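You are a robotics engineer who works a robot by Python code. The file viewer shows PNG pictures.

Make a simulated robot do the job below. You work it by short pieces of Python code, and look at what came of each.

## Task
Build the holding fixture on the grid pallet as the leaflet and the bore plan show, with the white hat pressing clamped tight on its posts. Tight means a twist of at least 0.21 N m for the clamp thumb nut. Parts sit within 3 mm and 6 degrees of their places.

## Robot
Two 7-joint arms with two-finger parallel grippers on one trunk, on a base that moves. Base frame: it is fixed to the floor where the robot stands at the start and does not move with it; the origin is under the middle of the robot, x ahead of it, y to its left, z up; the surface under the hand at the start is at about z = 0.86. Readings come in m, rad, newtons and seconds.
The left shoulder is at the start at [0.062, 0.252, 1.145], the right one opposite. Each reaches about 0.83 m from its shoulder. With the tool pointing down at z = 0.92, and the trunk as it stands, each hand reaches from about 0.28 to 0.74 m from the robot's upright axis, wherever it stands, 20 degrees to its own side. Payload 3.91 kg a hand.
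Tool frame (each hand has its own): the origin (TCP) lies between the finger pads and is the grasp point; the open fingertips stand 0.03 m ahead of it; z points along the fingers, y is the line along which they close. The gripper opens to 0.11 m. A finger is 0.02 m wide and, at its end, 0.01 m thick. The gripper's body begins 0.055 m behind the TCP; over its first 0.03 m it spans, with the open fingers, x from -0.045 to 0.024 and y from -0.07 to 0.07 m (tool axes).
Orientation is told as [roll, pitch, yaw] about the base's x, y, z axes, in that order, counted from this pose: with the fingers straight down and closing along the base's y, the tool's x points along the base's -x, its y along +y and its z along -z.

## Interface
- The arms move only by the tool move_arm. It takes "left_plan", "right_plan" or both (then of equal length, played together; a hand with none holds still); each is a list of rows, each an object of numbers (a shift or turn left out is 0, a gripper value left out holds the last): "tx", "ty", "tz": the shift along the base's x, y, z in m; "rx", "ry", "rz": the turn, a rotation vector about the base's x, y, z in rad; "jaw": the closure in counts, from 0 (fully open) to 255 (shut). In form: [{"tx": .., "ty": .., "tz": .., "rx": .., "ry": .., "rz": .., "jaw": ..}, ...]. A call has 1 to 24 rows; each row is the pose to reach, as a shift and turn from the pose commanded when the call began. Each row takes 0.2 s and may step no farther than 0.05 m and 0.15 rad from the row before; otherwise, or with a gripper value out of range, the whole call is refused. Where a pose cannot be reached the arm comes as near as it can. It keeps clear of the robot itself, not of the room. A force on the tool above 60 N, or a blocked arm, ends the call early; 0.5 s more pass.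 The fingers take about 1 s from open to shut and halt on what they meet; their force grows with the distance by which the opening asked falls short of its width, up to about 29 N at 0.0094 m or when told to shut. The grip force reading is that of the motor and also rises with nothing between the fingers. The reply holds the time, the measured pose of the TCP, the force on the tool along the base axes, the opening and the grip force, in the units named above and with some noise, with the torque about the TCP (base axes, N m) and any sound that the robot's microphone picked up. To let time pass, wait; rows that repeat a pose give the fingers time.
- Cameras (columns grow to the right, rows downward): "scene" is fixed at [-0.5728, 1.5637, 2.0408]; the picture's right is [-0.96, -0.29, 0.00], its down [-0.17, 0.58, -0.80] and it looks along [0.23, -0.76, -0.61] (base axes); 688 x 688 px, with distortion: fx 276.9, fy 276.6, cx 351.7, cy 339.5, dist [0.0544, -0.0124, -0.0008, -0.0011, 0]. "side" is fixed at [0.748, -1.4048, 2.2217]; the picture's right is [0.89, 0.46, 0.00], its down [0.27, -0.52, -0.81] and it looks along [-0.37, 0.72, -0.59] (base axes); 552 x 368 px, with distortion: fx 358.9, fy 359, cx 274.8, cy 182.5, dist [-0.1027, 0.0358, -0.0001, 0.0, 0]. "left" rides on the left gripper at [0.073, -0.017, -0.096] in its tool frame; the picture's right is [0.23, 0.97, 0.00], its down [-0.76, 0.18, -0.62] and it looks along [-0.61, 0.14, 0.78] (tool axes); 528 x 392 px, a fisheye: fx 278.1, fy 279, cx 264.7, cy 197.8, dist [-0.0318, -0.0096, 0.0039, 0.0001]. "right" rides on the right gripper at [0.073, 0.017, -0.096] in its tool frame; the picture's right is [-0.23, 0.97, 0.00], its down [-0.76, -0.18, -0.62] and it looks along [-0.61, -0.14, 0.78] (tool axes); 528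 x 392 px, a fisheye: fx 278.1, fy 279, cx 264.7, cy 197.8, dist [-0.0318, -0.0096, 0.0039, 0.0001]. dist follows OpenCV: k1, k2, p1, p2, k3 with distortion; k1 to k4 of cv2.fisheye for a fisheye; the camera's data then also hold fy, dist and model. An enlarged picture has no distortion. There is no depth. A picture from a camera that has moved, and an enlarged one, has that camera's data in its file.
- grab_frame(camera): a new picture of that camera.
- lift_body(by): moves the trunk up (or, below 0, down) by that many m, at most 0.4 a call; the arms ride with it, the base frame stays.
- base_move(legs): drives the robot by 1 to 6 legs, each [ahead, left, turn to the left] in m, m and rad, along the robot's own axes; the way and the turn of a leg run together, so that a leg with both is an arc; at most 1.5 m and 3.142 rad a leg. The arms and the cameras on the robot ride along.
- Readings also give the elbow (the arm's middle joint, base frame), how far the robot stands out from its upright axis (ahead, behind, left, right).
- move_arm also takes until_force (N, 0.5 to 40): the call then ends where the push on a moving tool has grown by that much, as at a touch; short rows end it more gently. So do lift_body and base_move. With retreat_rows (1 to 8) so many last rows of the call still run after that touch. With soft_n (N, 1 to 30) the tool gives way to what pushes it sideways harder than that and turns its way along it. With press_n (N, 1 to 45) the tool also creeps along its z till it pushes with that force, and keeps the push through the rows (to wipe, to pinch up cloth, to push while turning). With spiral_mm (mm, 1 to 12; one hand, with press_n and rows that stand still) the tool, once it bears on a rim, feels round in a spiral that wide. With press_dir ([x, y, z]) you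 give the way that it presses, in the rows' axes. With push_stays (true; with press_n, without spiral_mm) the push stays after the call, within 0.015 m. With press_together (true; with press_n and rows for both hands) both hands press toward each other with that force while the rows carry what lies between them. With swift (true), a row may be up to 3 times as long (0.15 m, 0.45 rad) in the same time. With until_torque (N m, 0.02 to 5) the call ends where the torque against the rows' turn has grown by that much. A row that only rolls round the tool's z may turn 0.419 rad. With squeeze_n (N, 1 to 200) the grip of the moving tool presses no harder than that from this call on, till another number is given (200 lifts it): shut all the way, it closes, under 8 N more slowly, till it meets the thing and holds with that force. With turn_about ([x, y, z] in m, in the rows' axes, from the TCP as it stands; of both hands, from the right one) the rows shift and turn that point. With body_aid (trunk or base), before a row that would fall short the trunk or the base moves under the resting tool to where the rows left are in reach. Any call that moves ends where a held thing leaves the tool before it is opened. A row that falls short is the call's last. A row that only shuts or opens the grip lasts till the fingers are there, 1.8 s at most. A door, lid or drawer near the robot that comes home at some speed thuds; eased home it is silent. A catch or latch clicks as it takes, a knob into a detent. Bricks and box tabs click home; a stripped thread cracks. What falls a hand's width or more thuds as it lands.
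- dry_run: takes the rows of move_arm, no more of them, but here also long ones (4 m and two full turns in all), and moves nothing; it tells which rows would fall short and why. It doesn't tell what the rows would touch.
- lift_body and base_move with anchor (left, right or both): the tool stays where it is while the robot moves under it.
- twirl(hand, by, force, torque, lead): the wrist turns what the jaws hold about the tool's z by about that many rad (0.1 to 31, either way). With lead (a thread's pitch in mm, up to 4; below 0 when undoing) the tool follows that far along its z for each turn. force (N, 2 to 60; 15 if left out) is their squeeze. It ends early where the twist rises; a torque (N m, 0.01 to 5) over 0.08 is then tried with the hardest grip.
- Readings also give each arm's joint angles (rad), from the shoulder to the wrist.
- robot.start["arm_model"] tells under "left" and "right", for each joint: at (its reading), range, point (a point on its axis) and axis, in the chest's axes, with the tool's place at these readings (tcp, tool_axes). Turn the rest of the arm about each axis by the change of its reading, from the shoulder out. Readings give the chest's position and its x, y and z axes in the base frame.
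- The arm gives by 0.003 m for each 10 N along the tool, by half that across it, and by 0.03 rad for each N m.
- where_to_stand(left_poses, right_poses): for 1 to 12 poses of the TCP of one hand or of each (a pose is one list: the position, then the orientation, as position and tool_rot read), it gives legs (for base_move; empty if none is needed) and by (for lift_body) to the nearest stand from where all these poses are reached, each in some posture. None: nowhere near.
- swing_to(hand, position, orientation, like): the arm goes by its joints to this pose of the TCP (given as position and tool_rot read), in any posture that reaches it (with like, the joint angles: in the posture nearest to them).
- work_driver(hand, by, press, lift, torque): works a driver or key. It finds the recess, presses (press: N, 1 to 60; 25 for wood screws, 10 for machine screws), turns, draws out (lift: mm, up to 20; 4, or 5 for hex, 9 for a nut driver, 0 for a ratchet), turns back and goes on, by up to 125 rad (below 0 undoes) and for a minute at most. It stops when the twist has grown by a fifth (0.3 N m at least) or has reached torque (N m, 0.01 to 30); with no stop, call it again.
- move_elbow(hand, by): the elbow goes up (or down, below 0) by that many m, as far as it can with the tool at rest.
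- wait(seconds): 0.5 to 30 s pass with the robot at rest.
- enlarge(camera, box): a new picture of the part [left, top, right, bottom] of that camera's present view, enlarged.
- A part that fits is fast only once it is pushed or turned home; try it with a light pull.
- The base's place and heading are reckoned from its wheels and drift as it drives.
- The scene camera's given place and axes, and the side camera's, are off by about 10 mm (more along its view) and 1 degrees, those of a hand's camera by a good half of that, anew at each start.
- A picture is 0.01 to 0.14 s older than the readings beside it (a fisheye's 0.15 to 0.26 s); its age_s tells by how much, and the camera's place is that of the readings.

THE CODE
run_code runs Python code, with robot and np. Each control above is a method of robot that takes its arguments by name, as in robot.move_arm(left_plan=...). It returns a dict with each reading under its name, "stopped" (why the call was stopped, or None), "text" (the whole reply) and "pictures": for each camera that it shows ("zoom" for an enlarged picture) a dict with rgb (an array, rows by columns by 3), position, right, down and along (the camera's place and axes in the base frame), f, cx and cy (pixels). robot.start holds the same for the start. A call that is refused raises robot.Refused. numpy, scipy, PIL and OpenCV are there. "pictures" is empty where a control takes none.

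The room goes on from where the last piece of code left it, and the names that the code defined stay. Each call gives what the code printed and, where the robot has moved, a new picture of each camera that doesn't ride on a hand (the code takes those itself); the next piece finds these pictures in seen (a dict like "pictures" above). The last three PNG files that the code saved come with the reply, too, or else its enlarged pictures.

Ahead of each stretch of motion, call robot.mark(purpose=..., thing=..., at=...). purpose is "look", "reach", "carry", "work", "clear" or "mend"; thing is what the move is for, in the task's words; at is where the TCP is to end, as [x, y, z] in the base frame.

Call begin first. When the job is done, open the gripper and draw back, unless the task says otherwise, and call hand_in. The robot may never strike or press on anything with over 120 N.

Request:
begin()

```text
The code runs in /workdir/runs/start0.
time: 0.0
left_position: [0.3327, 0.3791, 1.1461]
left_tool_rot: [-0.001, -0.001, 0.002]
left_wrist_force: [-0.4, 0.4, 0.8]
left_ft_torque: [0.0, 0.01, 0.01]
left_finger_gap: 0.1101
left_gripper_force: 0.1
left_joint angles: [0.393, 1.904, 0.538, 2.161, 2.117, -1.749, 0.744]
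left_elbow: [0.0929, 0.561, 1.2675]
right_position: [0.4306, 0.0146, 1.1171]
right_tool_rot: [0.001, 0.0, -0.002]
right_wrist_force: [0.1, -0.5, -0.2]
right_ft_torque: [0.01, -0.05, 0.0]
right_finger_gap: 0.1099
right_gripper_force: 0.0
right_joint angles: [2.075, 0.112, -1.136, 1.625, 1.653, -2.005, 1.543]
right_elbow: [0.3918, -0.264, 1.1729]
trunk travel left (down, up): [-0.408, 0.106]
robot x, y, heading: [-0.0005, -0.003, -0.002]
stands out: [0.485, 0.288, 0.639, 0.327]
chest position: [0.0432, 0.0006, 1.1537]
chest axes: [[0.899, 0.0, -0.4379], [0.0, 1.0, 0.0], [0.4379, 0.0, 0.899]]
at 0 s; pictures: scene, side
```

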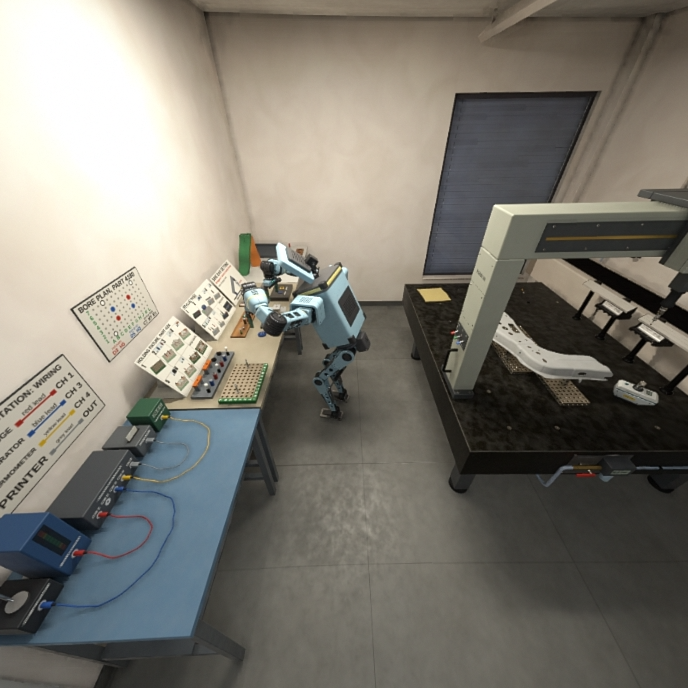

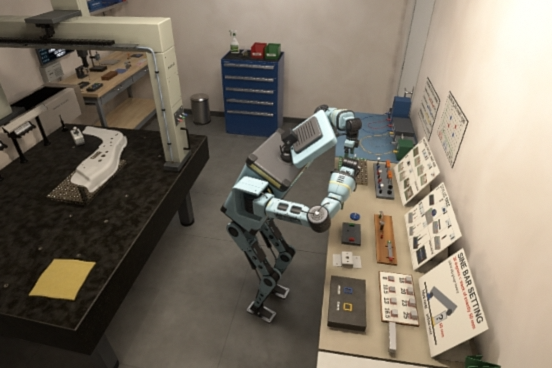

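```python
from PIL import Image
import cv2, json
def save(p,name,s=1):
    im=Image.fromarray(np.asarray(p['rgb']).astype(np.uint8))
    if s!=1: im=im.resize((int(im.width*s),int(im.height*s)),Image.LANCZOS)
    im.save(name)
Z={}
def zoom(cam,box,name,s=1):
    r=robot.enlarge(camera=cam,box=box)
    p=r['pictures']['zoom']; Z[name]=p
    save(p,name+'.png',s)
    return p
p=zoom('scene',[65,260,170,365],'plan')
print({k:(v if k!='rgb' else v.shape) for k,v in p.items()})
p=zoom('scene',[125,305,225,405],'leaf')
p=zoom('scene',[180,325,280,425],'pal')
print(robot.start.keys())
print({k:(v if k!='rgb' else v.shape) for k,v in robot.start['pictures']['scene'].items()})
print(robot.start['arm_model'])
```

```text
{'position': array([-0.5728,  1.5637,  2.0408]), 'right': array([-0.958 , -0.2869,  0.    ]), 'down': array([-0.1738,  0.5801, -0.7958]), 'along': array([ 0.2283, -0.7623, -0.6056]), 'f': 1857.1, 'cx': 1858.1, 'cy': 519.6, 'age_s': 0.107, 'rgb': (688, 688, 3)}
dict_keys(['stopped', 'text', 'time', 'left_position', 'left_tool_rot', 'left_wrist_force', 'left_ft_torque', 'left_finger_gap', 'left_gripper_force', 'left_joint angles', 'left_elbow', 'right_position', 'right_tool_rot', 'right_wrist_force', 'right_ft_torque', 'right_finger_gap', 'right_gripper_force', 'right_joint angles', 'right_elbow', 'trunk travel left (down, up)', 'robot x, y, heading', 'stands out', 'chest position', 'chest axes', 'pictures', 'arm_model'])
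{'position': array([-0.5728,  1.5637,  2.0408]), 'right': array([-0.958 , -0.2869,  0.    ]), 'down': array([-0.1738,  0.5801, -0.7958]), 'along': array([ 0.2283, -0.7623, -0.6056]), 'f': 276.9, 'cx': 351.7, 'cy': 339.5, 'fy': 276.6, 'dist': array([ 0.0544, -0.0124, -0.0008, -0.0011,  0.    ]), 'model': 'radial', 'age_s': 0.107, 'rgb': (688, 688, 3)}
{'left': {'at': [0.39322, 1.90433, 0.53809, 2.16107, 2.11726, -1.7483, 0.74334], 'range': [[-1.15192, 2.96706], [-0.40143, 2.56563], [-2.56563, 2.56563], [0.03491, 2.51327], [-2.86234, 2.86234], [-2.00713, 2.00713], [-3.00197, 3.00197]], 'point': [[0.02, 0.182, 0.0], [0.02, 0.252, 0.0], [0.0075, 0.3463, 0.0302], [-0.0035, 0.5614, 0.1239], [0.06, 0.5168, 0.1913], [0.18, 0.3778, 0.2908], [0.2041, 0.3778, 0.2414]], 'axis': [[0.0, -1.0, 0.0], [0.9237, 0.0, 0.3831], [0.1254, -0.9449, -0.3024], [0.7842, 0.2811, -0.5531], [-0.5746, 0.6653, -0.4766], [-0.6075, -0.737, -0.2963], [-0.4383, -0.0001, 0.8988]], 'slides': [False, False, False, False, False, False, False], 'tcp': [0.2633, 0.3778, 0.1201], 'tool_axes': [[-0.8988, -0.0012, -0.4383], [-0.0011, 1.0, -0.0004], [0.4383, 0.0001, -0.8988]]}, 'right': {'at': [2.07572, 0.1117, -1.13656, 1.6256, 1.653, -2.00626, 1.54339], 'range': [[-1.15192, 2.96706], [-0.40143, 2.56563], [-2.56563, 2.56563], [0.03491, 2.51327], [-2.86234, 2.86234], [-2.00713, 2.00713], [-3.00197, 3.00197]], 'point': [[0.02, -0.182, 0.0], [0.02, -0.252, 0.0], [0.1068, -0.2631, 0.048], [0.306, -0.2621, 0.1725], [0.3159, -0.1748, 0.2259], [0.282, 0.0145, 0.3074], [0.3061, 0.0145, 0.258]], 'axis': [[0.0, -1.0, 0.0], [0.4837, 0.0, -0.8752], [0.8698, -0.1115, 0.4807], [-0.4799, -0.418, 0.7713], [-0.1624, 0.9063, 0.3902], [0.8987, -0.0275, 0.4377], [0.4379, 0.0001, -0.899]], 'slides': [False, False, False, False, False, False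, False], 'tcp': [0.3652, 0.0145, 0.1366], 'tool_axes': [[-0.899, 0.0, -0.4379], [-0.0001, 1.0, 0.0], [0.4379, 0.0001, -0.899]]}}
at 0 s; pictures: plan.png, leaf.png, pal.png
```

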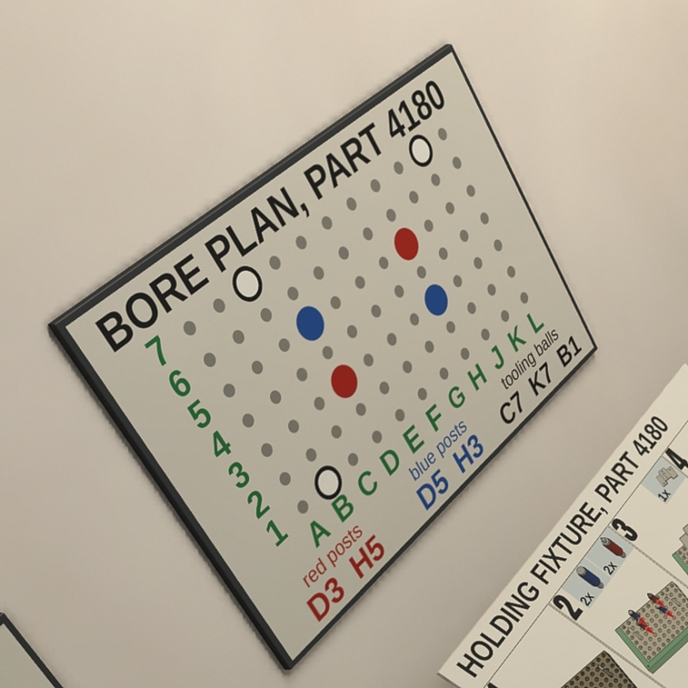

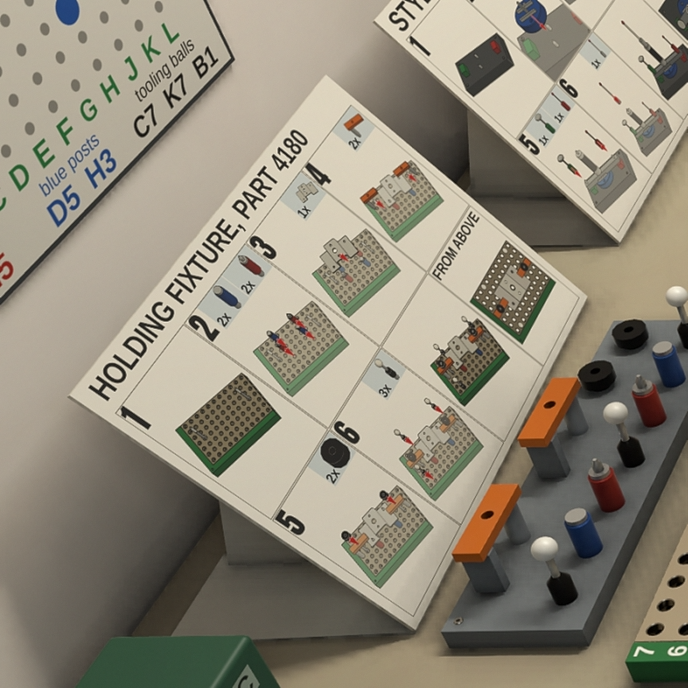

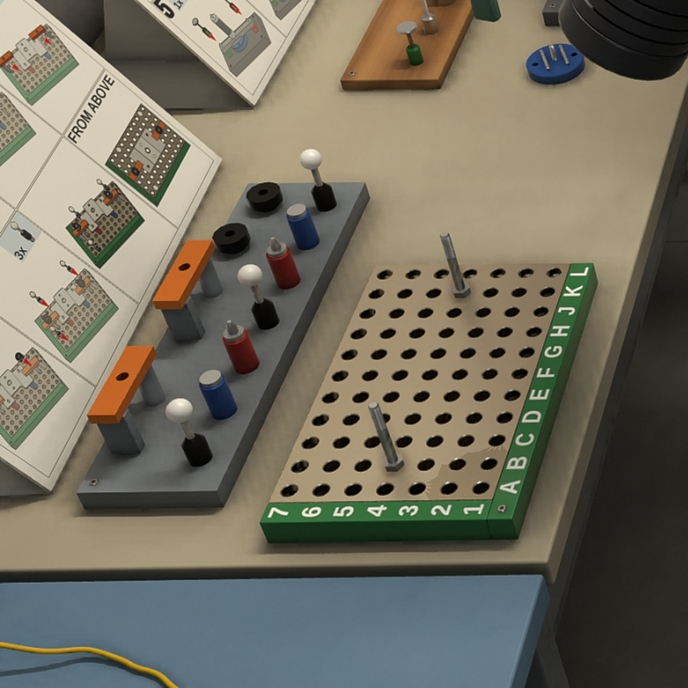

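```python
zoom('side',[315,200,435,280],'s1')
zoom('side',[330,130,450,210],'s2')
zoom('scene',[225,240,325,340],'s3')
```

```text
at 0 s; pictures: s1.png, s2.png, s3.png
```

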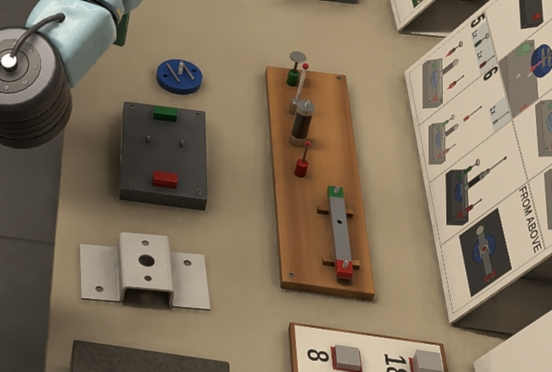

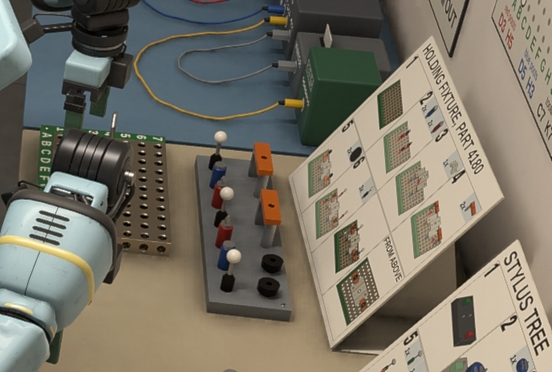

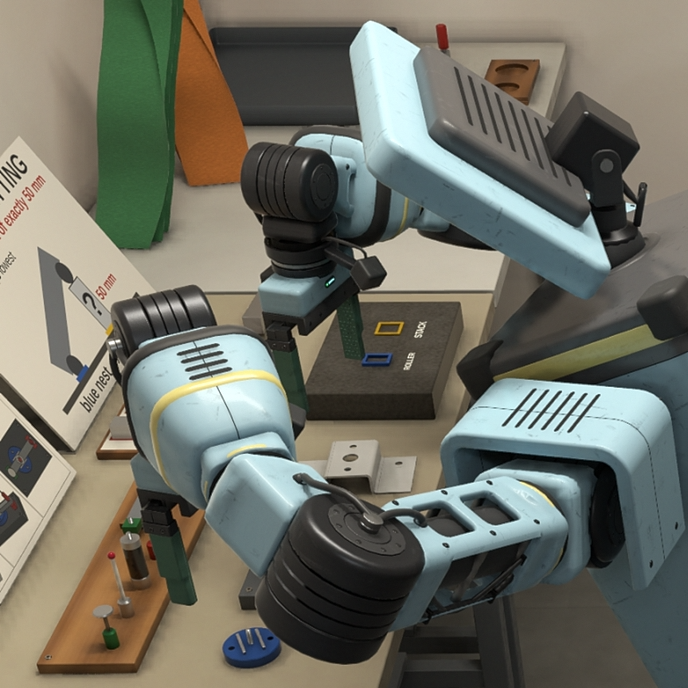

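```python
def grab(cam,name,s=1):
    r=robot.grab_frame(camera=cam)
    p=r['pictures'][cam]; Z[name]=p
    save(p,name+'.png',s)
    return p
p=grab('left','L0',2); print({k:(v if k!='rgb' else v.shape) for k,v in p.items()})
p=grab('right','R0',2)
```

```text
{'position': array([0.2596, 0.3603, 1.242 ]), 'right': array([-2.288e-01,  9.735e-01,  1.000e-04]), 'down': array([0.7612, 0.1788, 0.6233]), 'along': array([ 0.6068,  0.1427, -0.7819]), 'f': 278.1, 'cx': 264.7, 'cy': 197.8, 'fy': 279.0, 'dist': array([-0.0318, -0.0096,  0.0039,  0.0001]), 'model': 'fisheye', 'age_s': 0.176, 'rgb': (392, 528, 3)}
at 0 s; pictures: L0.png, R0.png
```

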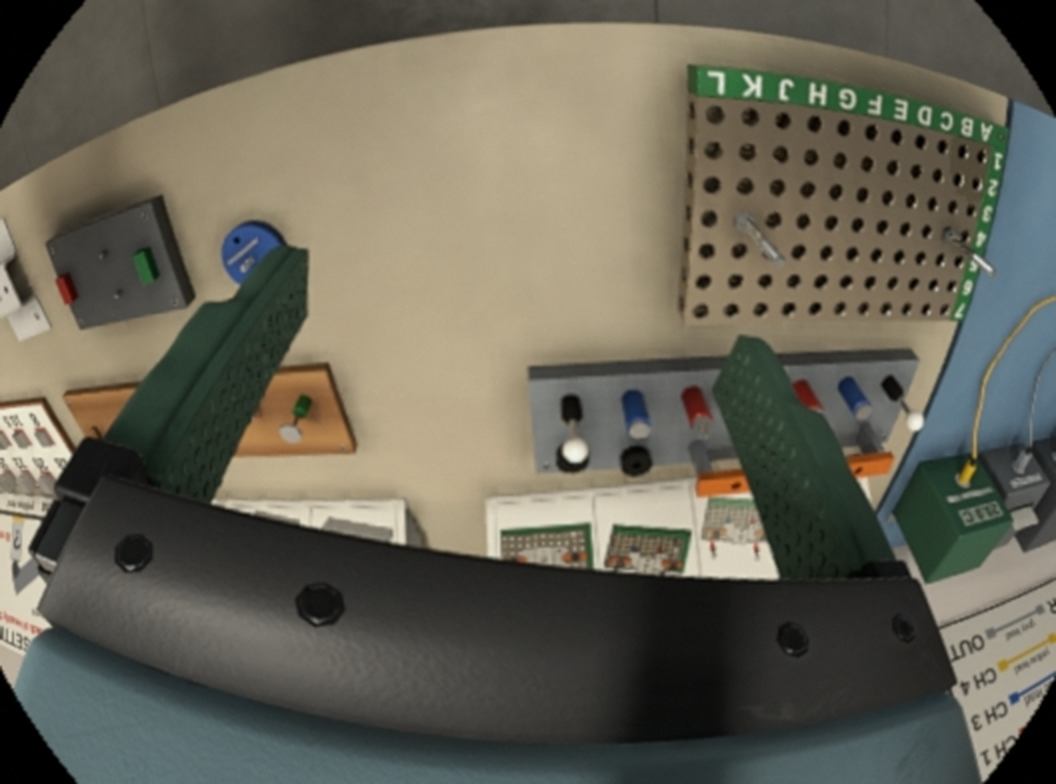

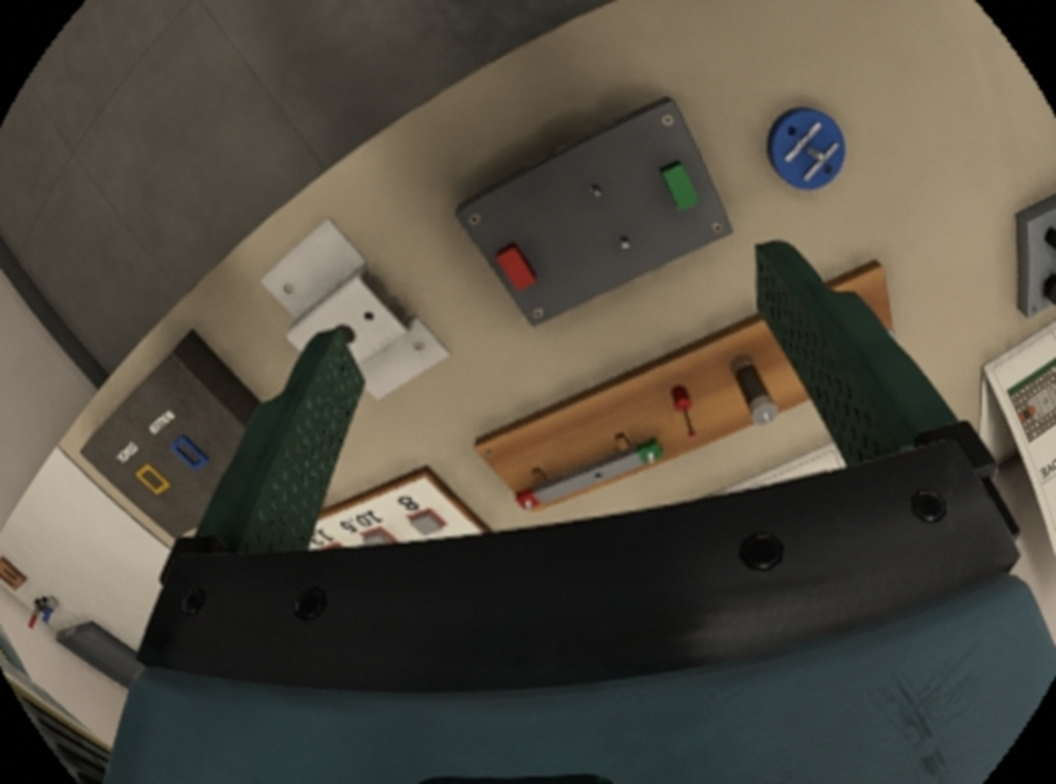

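```python
p=zoom('scene',[132,312,217,397],'leafz')
p=zoom('scene',[165,318,213,366],'leafa')
p=zoom('scene',[145,345,197,397],'leafb')
```

```text
at 0 s; pictures: leafz.png, leafa.png, leafb.png
```

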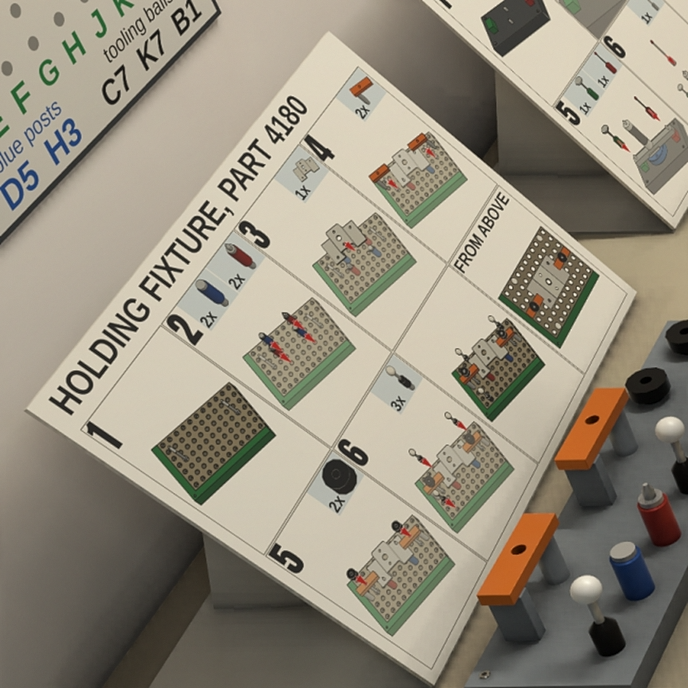

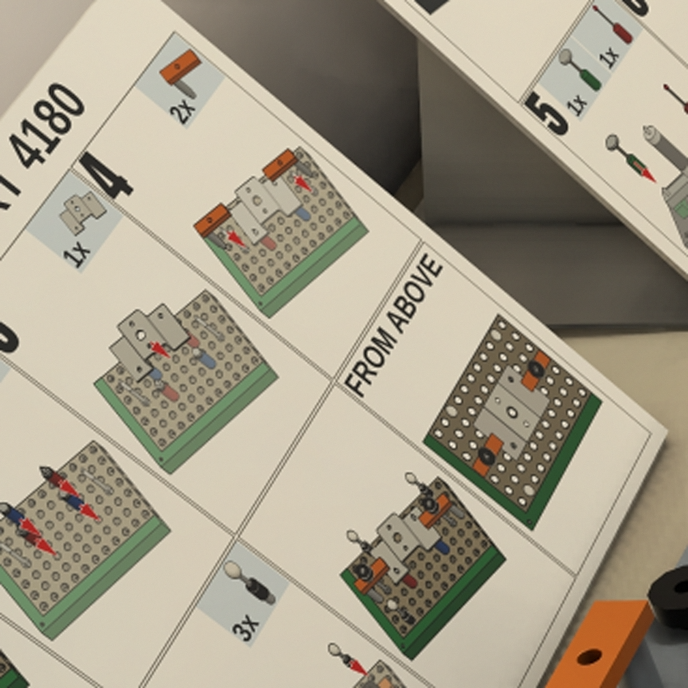

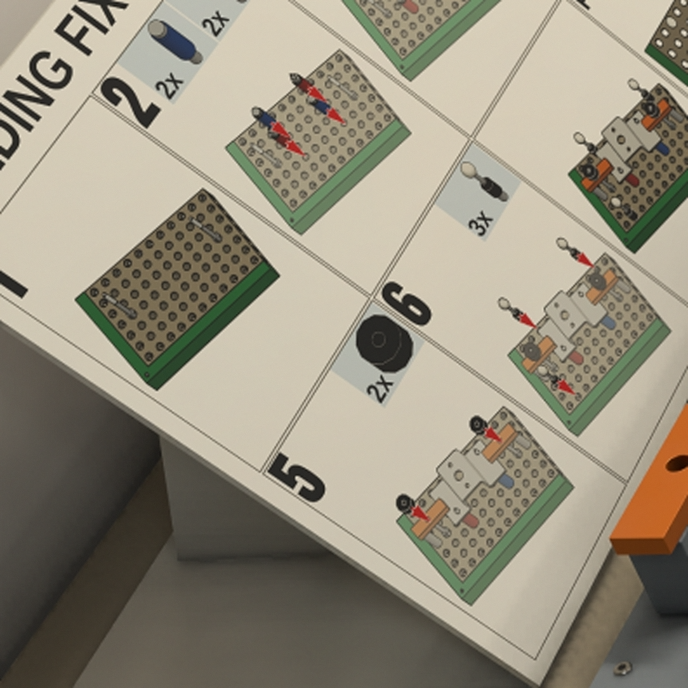

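```python
def ray(p,u,v):
    u=np.atleast_1d(u).astype(float);v=np.atleast_1d(v).astype(float)
    K=np.array([[p['f'],0,p['cx']],[0,p.get('fy',p['f']),p['cy']],[0,0,1.]])
    pts=np.stack([u,v],1)[:,None,:]
    if p.get('model')=='fisheye':
        n=cv2.fisheye.undistortPoints(pts,K,np.array(p['dist']))[:,0]
    elif p.get('model')=='radial':
        n=cv2.undistortPoints(pts,K,np.array(p['dist']))[:,0]
    else:
        n=(pts[:,0]-[p['cx'],p['cy']])/p['f']
    R=np.stack([p['right'],p['down'],p['along']],1)
    d=np.c_[n,np.ones(len(n))]@R.T
    return d/np.linalg.norm(d,axis=1,keepdims=True)
def proj(p,X):
    X=np.atleast_2d(X).astype(float)
    R=np.stack([p['right'],p['down'],p['along']],1)
    c=(X-p['position'])@R
    K=np.array([[p['f'],0,p['cx']],[0,p.get('fy',p['f']),p['cy']],[0,0,1.]])
    if p.get('model')=='fisheye':
        return cv2.fisheye.projectPoints(c[:,None,:],np.zeros(3),np.zeros(3),K,np.array(p['dist']))[0][:,0]
    if p.get('model')=='radial':
        return cv2.projectPoints(c,np.zeros(3),np.zeros(3),K,np.array(p['dist']))[0][:,0]
    return c[:,:2]/c[:,2:]*p['f']+[p['cx'],p['cy']]
def onz(p,u,v,z):
    d=ray(p,u,v); t=(z-p['position'][2])/d[:,2]
    return (p['position']+d*t[:,None]).squeeze()
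def tri(obs):
    A=np.zeros((3,3));b=np.zeros(3)
    for p,u,v in obs:
        d=ray(p,u,v)[0];M=np.eye(3)-np.outer(d,d);A+=M;b+=M@p['position']
    X=np.linalg.solve(A,b)
    return X,[np.round(proj(p,X)[0]-[u,v],1) for p,u,v in obs]
def warp_to(p,ref,corners,W,H):
    d=ray(ref,np.array(corners)[:,0],np.array(corners)[:,1])
    c=proj(p,ref['position']+d)
    M=cv2.getPerspectiveTransform(np.float32(c),np.float32([[0,0],[W,0],[W,H],[0,H]]))
    return cv2.warpPerspective(np.asarray(p['rgb']).astype(np.uint8),M,(W,H),flags=cv2.INTER_CUBIC)
cs=[[26,409],[331,32],[636,292],[436,686]]
acc=[]
for i in range(4):
    p=robot.enlarge(camera='scene',box=[132+i*.3,312+i*.2,217+i*.3,397+i*.2])['pictures']['zoom']
    acc.append(warp_to(p,Z['leafz'],cs,1800,1200).astype(float))
a=np.mean(acc,0).astype(np.uint8)
Image.fromarray(a).save('rect.png')
zoom('scene',[188,343,240,403],'rack',1.5)
zoom('side',[365,155,405,205],'rack2',2)
```

```text
at 0 s; pictures: rect.png, rack.png, rack2.png
```

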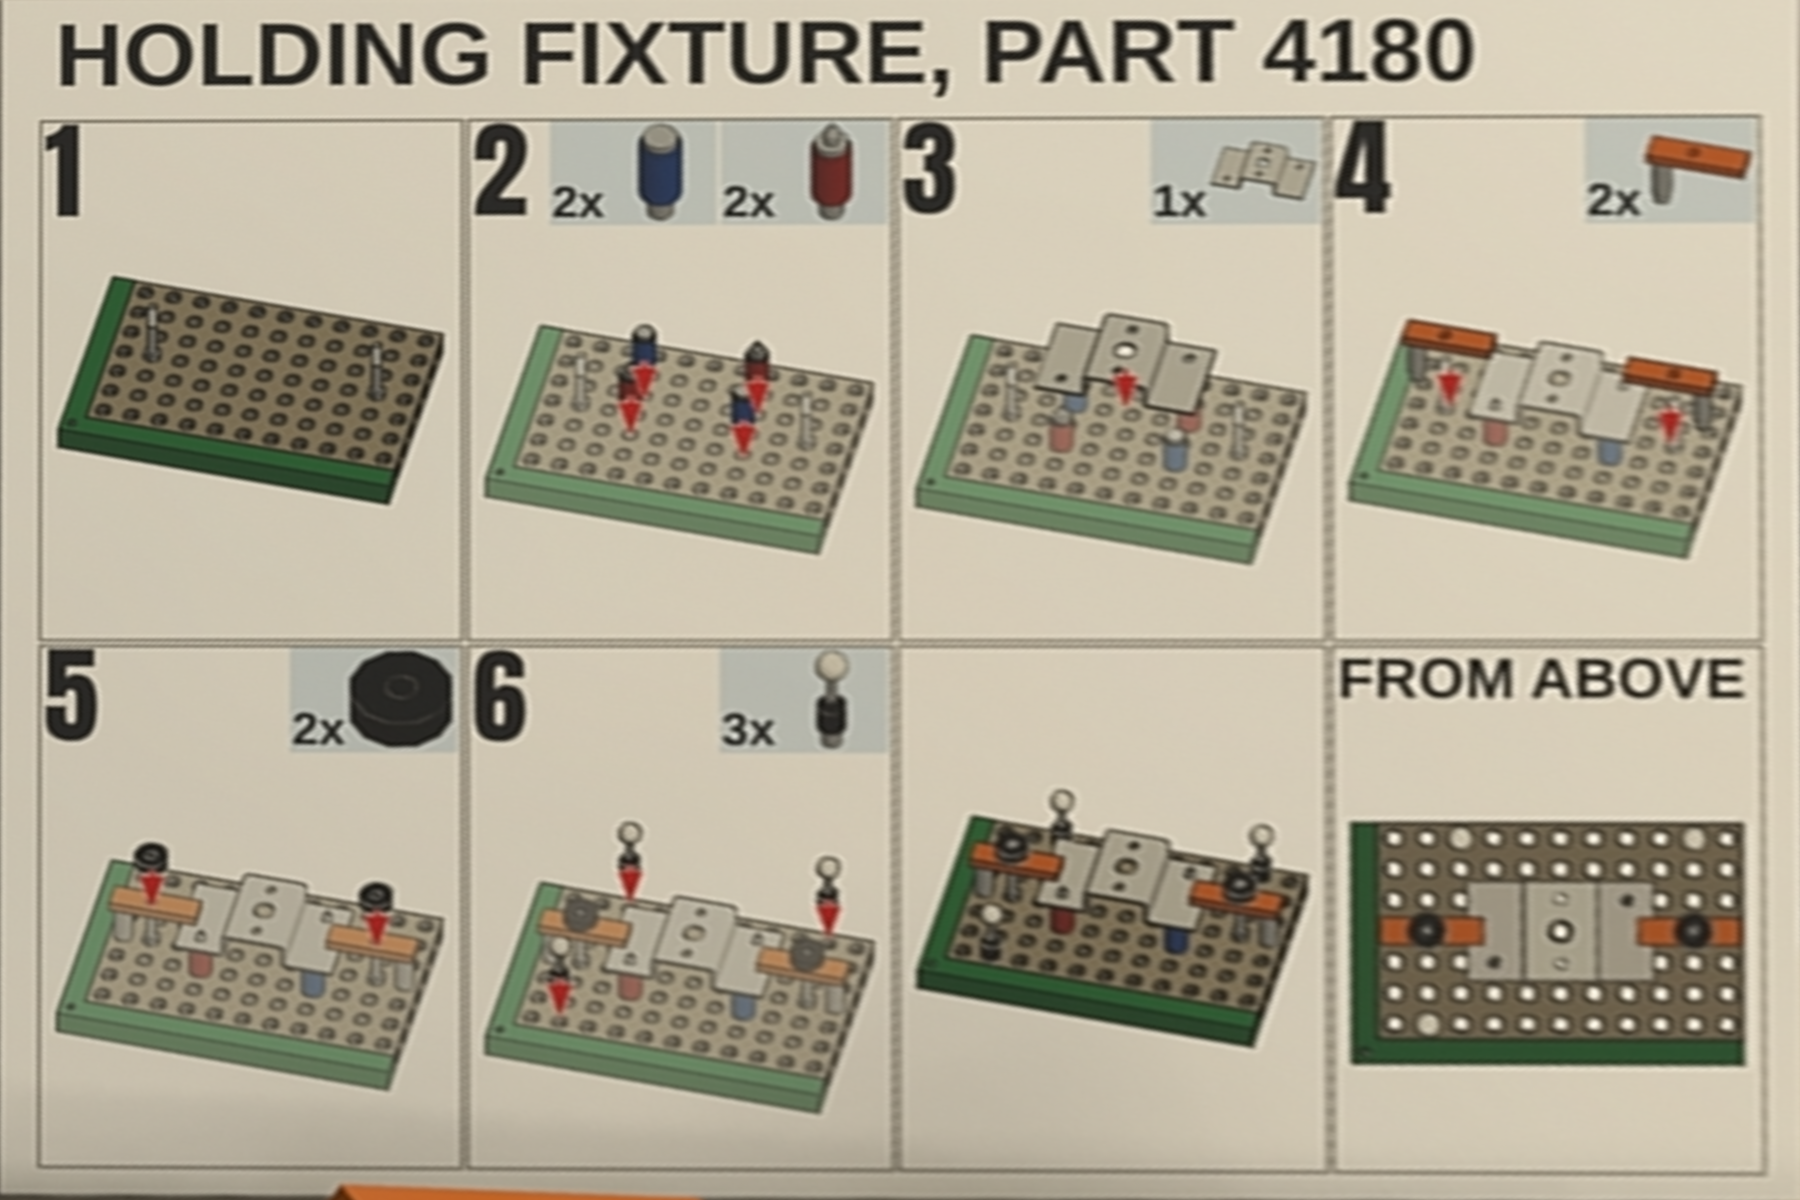

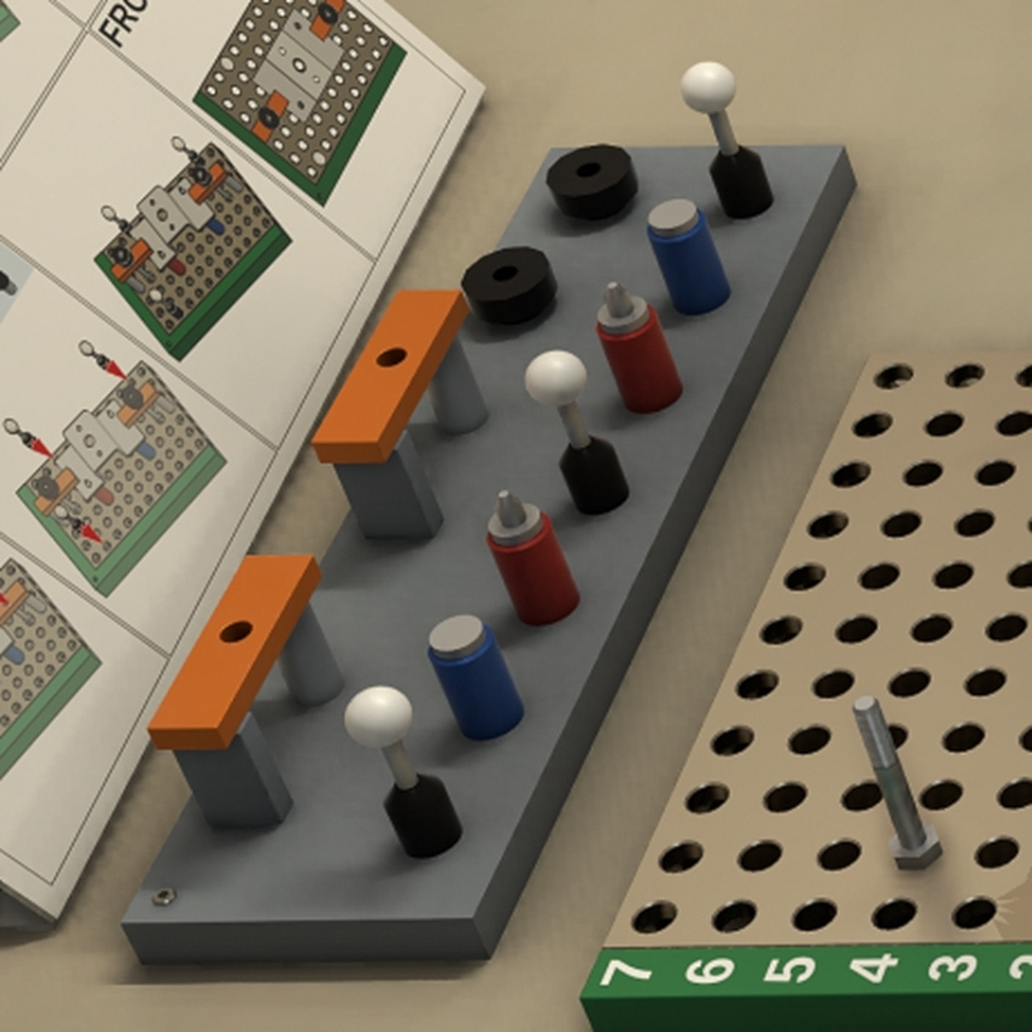

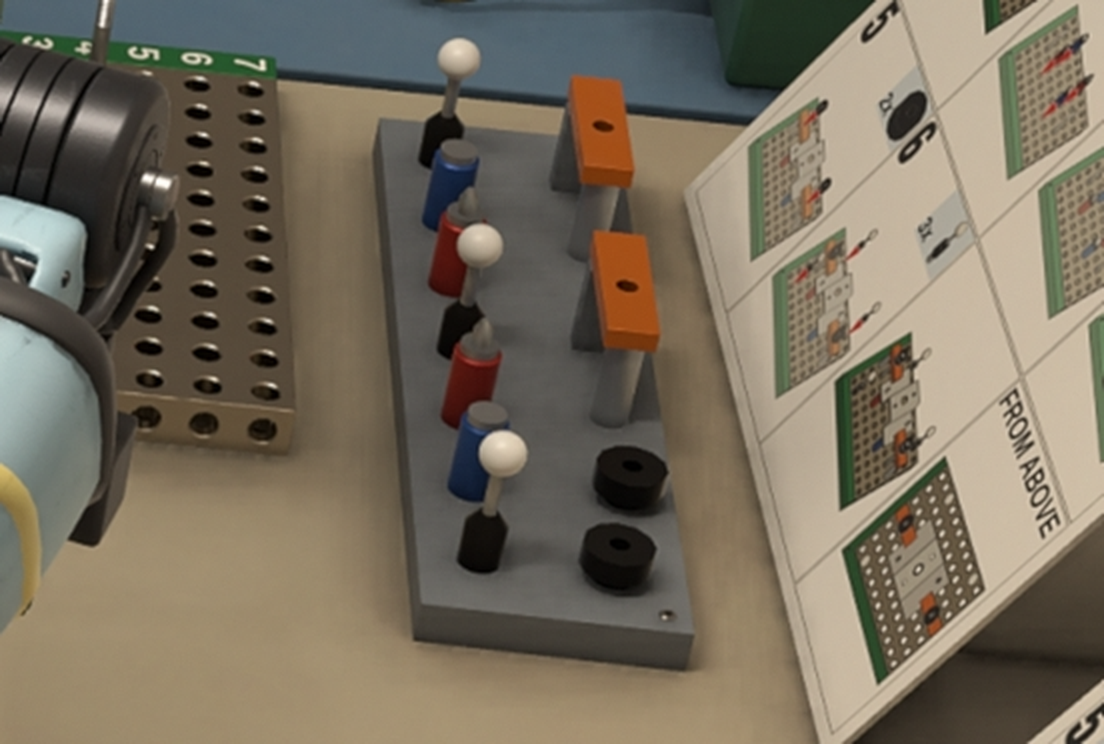

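```python
p=zoom('left',[330,20,520,180],'L0pal',2); print({k:(v if k!='rgb' else v.shape) for k,v in p.items()})
p=zoom('left',[255,150,475,270],'L0rack',2); print({k:(v if k!='rgb' else v.shape) for k,v in p.items()})
p=zoom('right',[115,100,240,205],'R0hat',2); print({k:(v if k!='rgb' else v.shape) for k,v in p.items()})
```

```text
{'position': array([0.2596, 0.3603, 1.242 ]), 'right': array([-2.288e-01,  9.735e-01,  1.000e-04]), 'down': array([0.7612, 0.1788, 0.6233]), 'along': array([ 0.6068,  0.1427, -0.7819]), 'f': 254.0, 'cx': -16.7, 'cy': 544.3, 'age_s': 0.176, 'rgb': (528, 528, 3)}
{'position': array([0.2596, 0.3603, 1.242 ]), 'right': array([-2.288e-01,  9.735e-01,  1.000e-04]), 'down': array([0.7612, 0.1788, 0.6233]), 'along': array([ 0.6068,  0.1427, -0.7819]), 'f': 503.7, 'cx': 17.8, 'cy': 233.1, 'age_s': 0.176, 'rgb': (528, 528, 3)}
{'position': array([0.3589, 0.0323, 1.2129]), 'right': array([ 2.255e-01,  9.743e-01, -6.000e-04]), 'down': array([ 0.7618, -0.1759,  0.6235]), 'along': array([ 0.6074, -0.141 , -0.7818]), 'f': 958.9, 'cx': 613.0, 'cy': 449.7, 'age_s': 0.229, 'rgb': (528, 528, 3)}
at 0 s; pictures: L0pal.png, L0rack.png, R0hat.png
```

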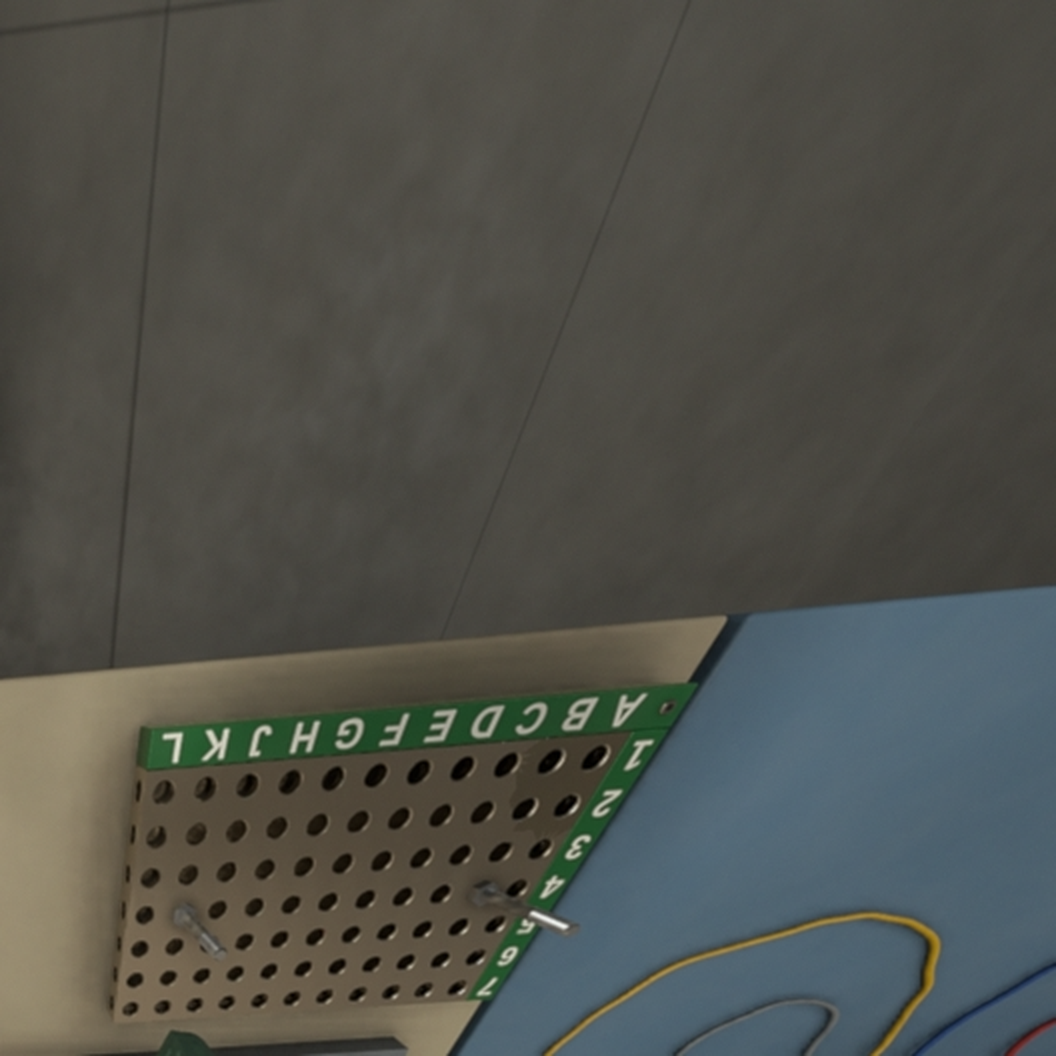

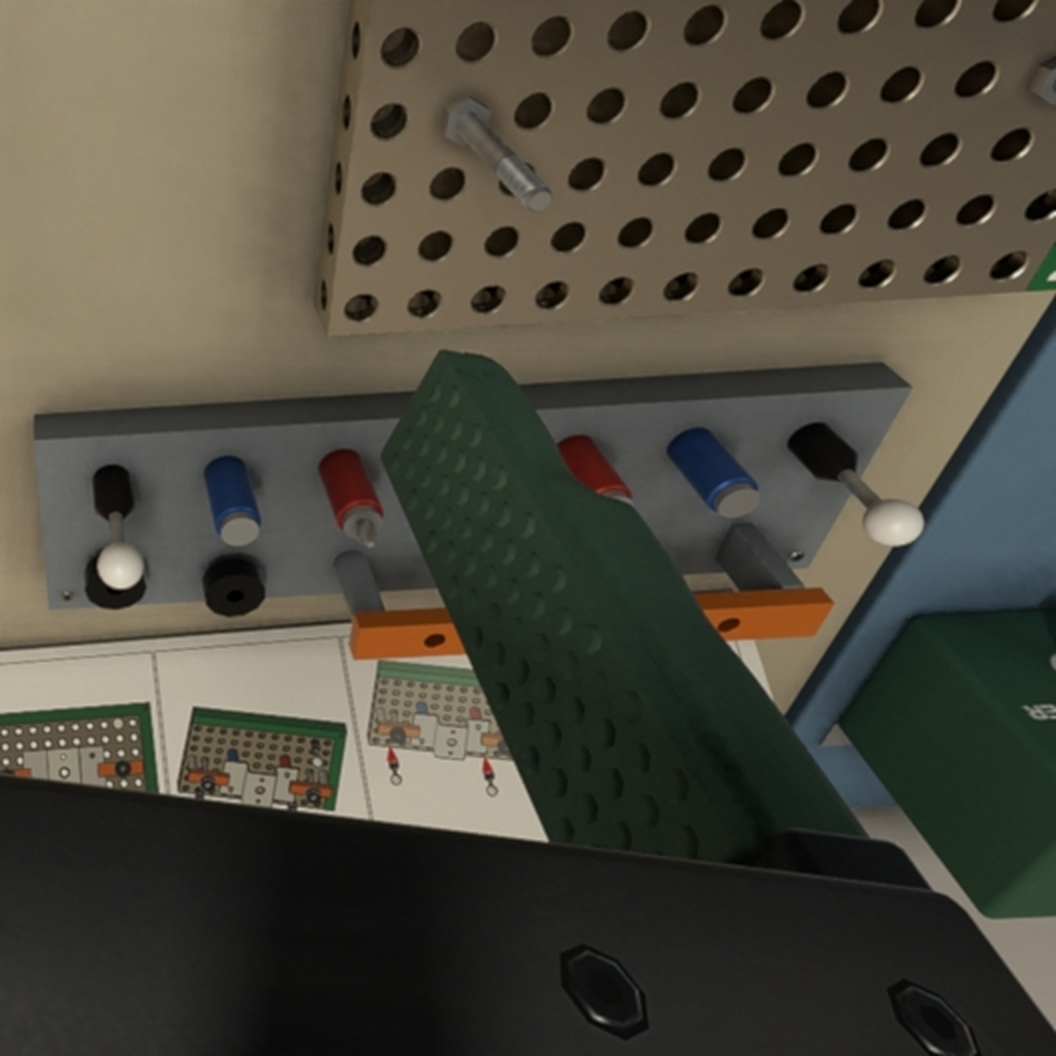

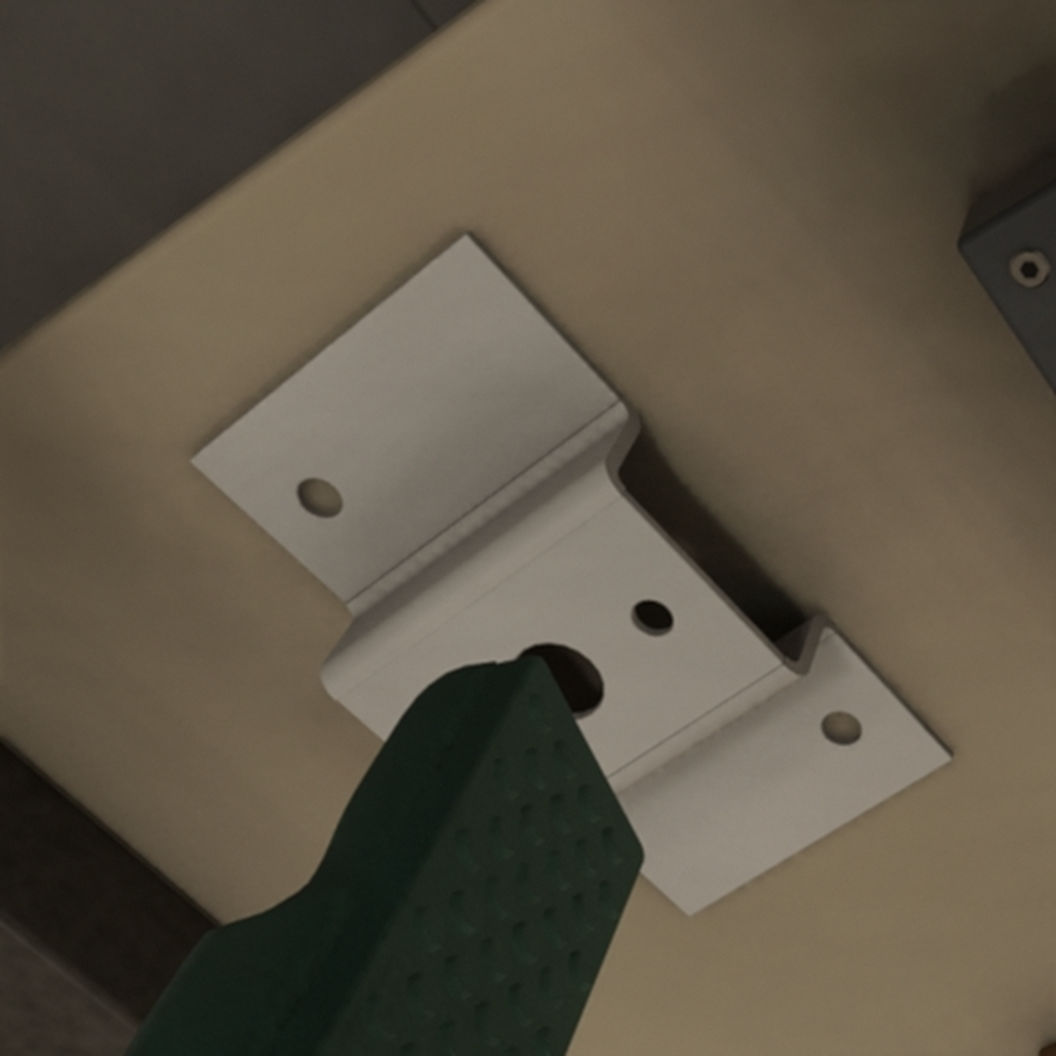

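```python
np.set_printoptions(precision=4,suppress=True,linewidth=160)
def o(name,u,v,s=2): return (Z[name],(u+.5)/s-.5,(v+.5)/s-.5)
print('A1',tri([o('L0pal',596,757),o('pal',482,489,1)]))
print('L1',tri([o('L0pal',163,791),o('pal',554,273,1)]))
print('A7',tri([o('L0pal',457,988),o('pal',289,490,1),o('rack2',250,89)]))
print('L7',tri([o('L0pal',130,1008),o('pal',384,274,1),o('rack2',264,391)]))
print('studK top',tri([o('L0rack',538,199),o('pal',445,235,1)]))
print('ball -y',tri([o('L0rack',120,566),o('rack',708,87,1.5),o('rack2',503,453)]))
print('ball +y',tri([o('L0rack',893,522),o('rack',378,716,1.5),o('rack2',458,59)]))
print('blue -y',tri([o('L0rack',239,530),o('rack',672,215,1.5),o('rack2',488,413)]))
print('blue +y',tri([o('L0rack',738,501),o('rack',456,634,1.5),o('rack2',458,149)]))
print('nut',tri([o('L0rack',234,596),o('rack',505,273,1.5),o('rack2',632,466)]))
print('strap',tri([o('L0rack',434,640),o('rack',391,357,1.5),o('rack2',627,286)]))
print('strap',tri([o('L0rack',729,625),o('rack',236,631,1.5),o('rack2',603,126)]))
print('hat h1',tri([o('R0hat',320,497),o('s1',99,289,1)]))
print('hat h2',tri([o('R0hat',841,727),o('s1',187,263,1)]))
print('hat top',tri([o('R0hat',652,617),o('s1',145,243,1)]))
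for uv in [(320,497),(841,727),(466,235),(191,461),(952,759),(690,915)]:
    print(onz(*o('R0hat',*uv),0.863))
```

```text
A1 (array([0.2208, 0.7437, 0.8835]), [array([-2.8, 15.6]), array([22.4,  1.9])])
L1 (array([0.2995, 0.5013, 0.8812]), [array([ 1.7, 17.3]), array([23.5,  0.6])])
A7 (array([0.3569, 0.7834, 0.8758]), [array([-1.1,  1.4]), array([38.2,  6.5]), array([ 26.7, -10.4])])
L7 (array([0.4343, 0.5422, 0.8748]), [array([1.6, 2.1]), array([37.3,  5.3]), array([31.9, -7.1])])
studK top (array([0.3664, 0.5513, 0.9456]), [array([ 0.3, 26. ]), array([19.1,  5.7])])
ball -y (array([0.5484, 0.4708, 0.9271]), [array([5.8, 0.2]), array([58.8,  6.2]), array([35.4, -7.6])])
ball +y (array([0.4508, 0.7731, 0.9269]), [array([-0.3, -0.2]), array([62.1, 12.4]), array([ 28.5, -11.8])])
blue -y (array([0.5322, 0.5215, 0.9096]), [array([4.7, 1.1]), array([59.4,  8. ]), array([33.9, -7.7])])
blue +y (array([0.4669, 0.723 , 0.9098]), [array([1.1, 0.8]), array([61.6, 11.9]), array([ 29.4, -10.5])])
nut (array([0.5922, 0.5454, 0.8871]), [array([4.7, 0.2]), array([59.6,  7.7]), array([34.5, -8.4])])
strap (array([0.5641, 0.6269, 0.923 ]), [array([ 3.5, -0.6]), array([59.6, 10. ]), array([ 32.9, -10.1])])
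strap (array([0.5234, 0.7523, 0.9234]), [array([ 1.4, -0.9]), array([60.8, 11.9]), array([ 29.7, -11.6])])
hat h1 (array([ 0.4832, -0.1959,  0.8493]), [array([-21.6, -23.2]), array([10.8,  0. ])])
hat h2 (array([ 0.5588, -0.1109,  0.8509]), [array([-19.9, -22.5]), array([11.4, -2.7])])
hat top (array([ 0.5118, -0.1287,  0.8754]), [array([-21.7, -24.5]), array([11.1, -1.5])])
[ 0.4896 -0.1842  0.863 ]
[ 0.5649 -0.1017  0.863 ]
[ 0.4479 -0.1313  0.863 ]
[ 0.4768 -0.205   0.863 ]
[ 0.5784 -0.0808  0.863 ]
[ 0.6068 -0.1546  0.863 ]
at 0 s; pictures: none, as the robot has not moved
```

```python
p=zoom('right',[85,150,215,280],'Rf1',2)
p=zoom('right',[360,110,490,240],'Rf2',2)
p=zoom('side',[328,245,368,272],'shat',2)
r=robot.grab_frame(camera='right'); print(r['text'])
print(r['pictures']['right']['position'])
```

```text
taken
[0.3589 0.0323 1.2129]
at 0 s; pictures: Rf1.png, Rf2.png, shat.png
```

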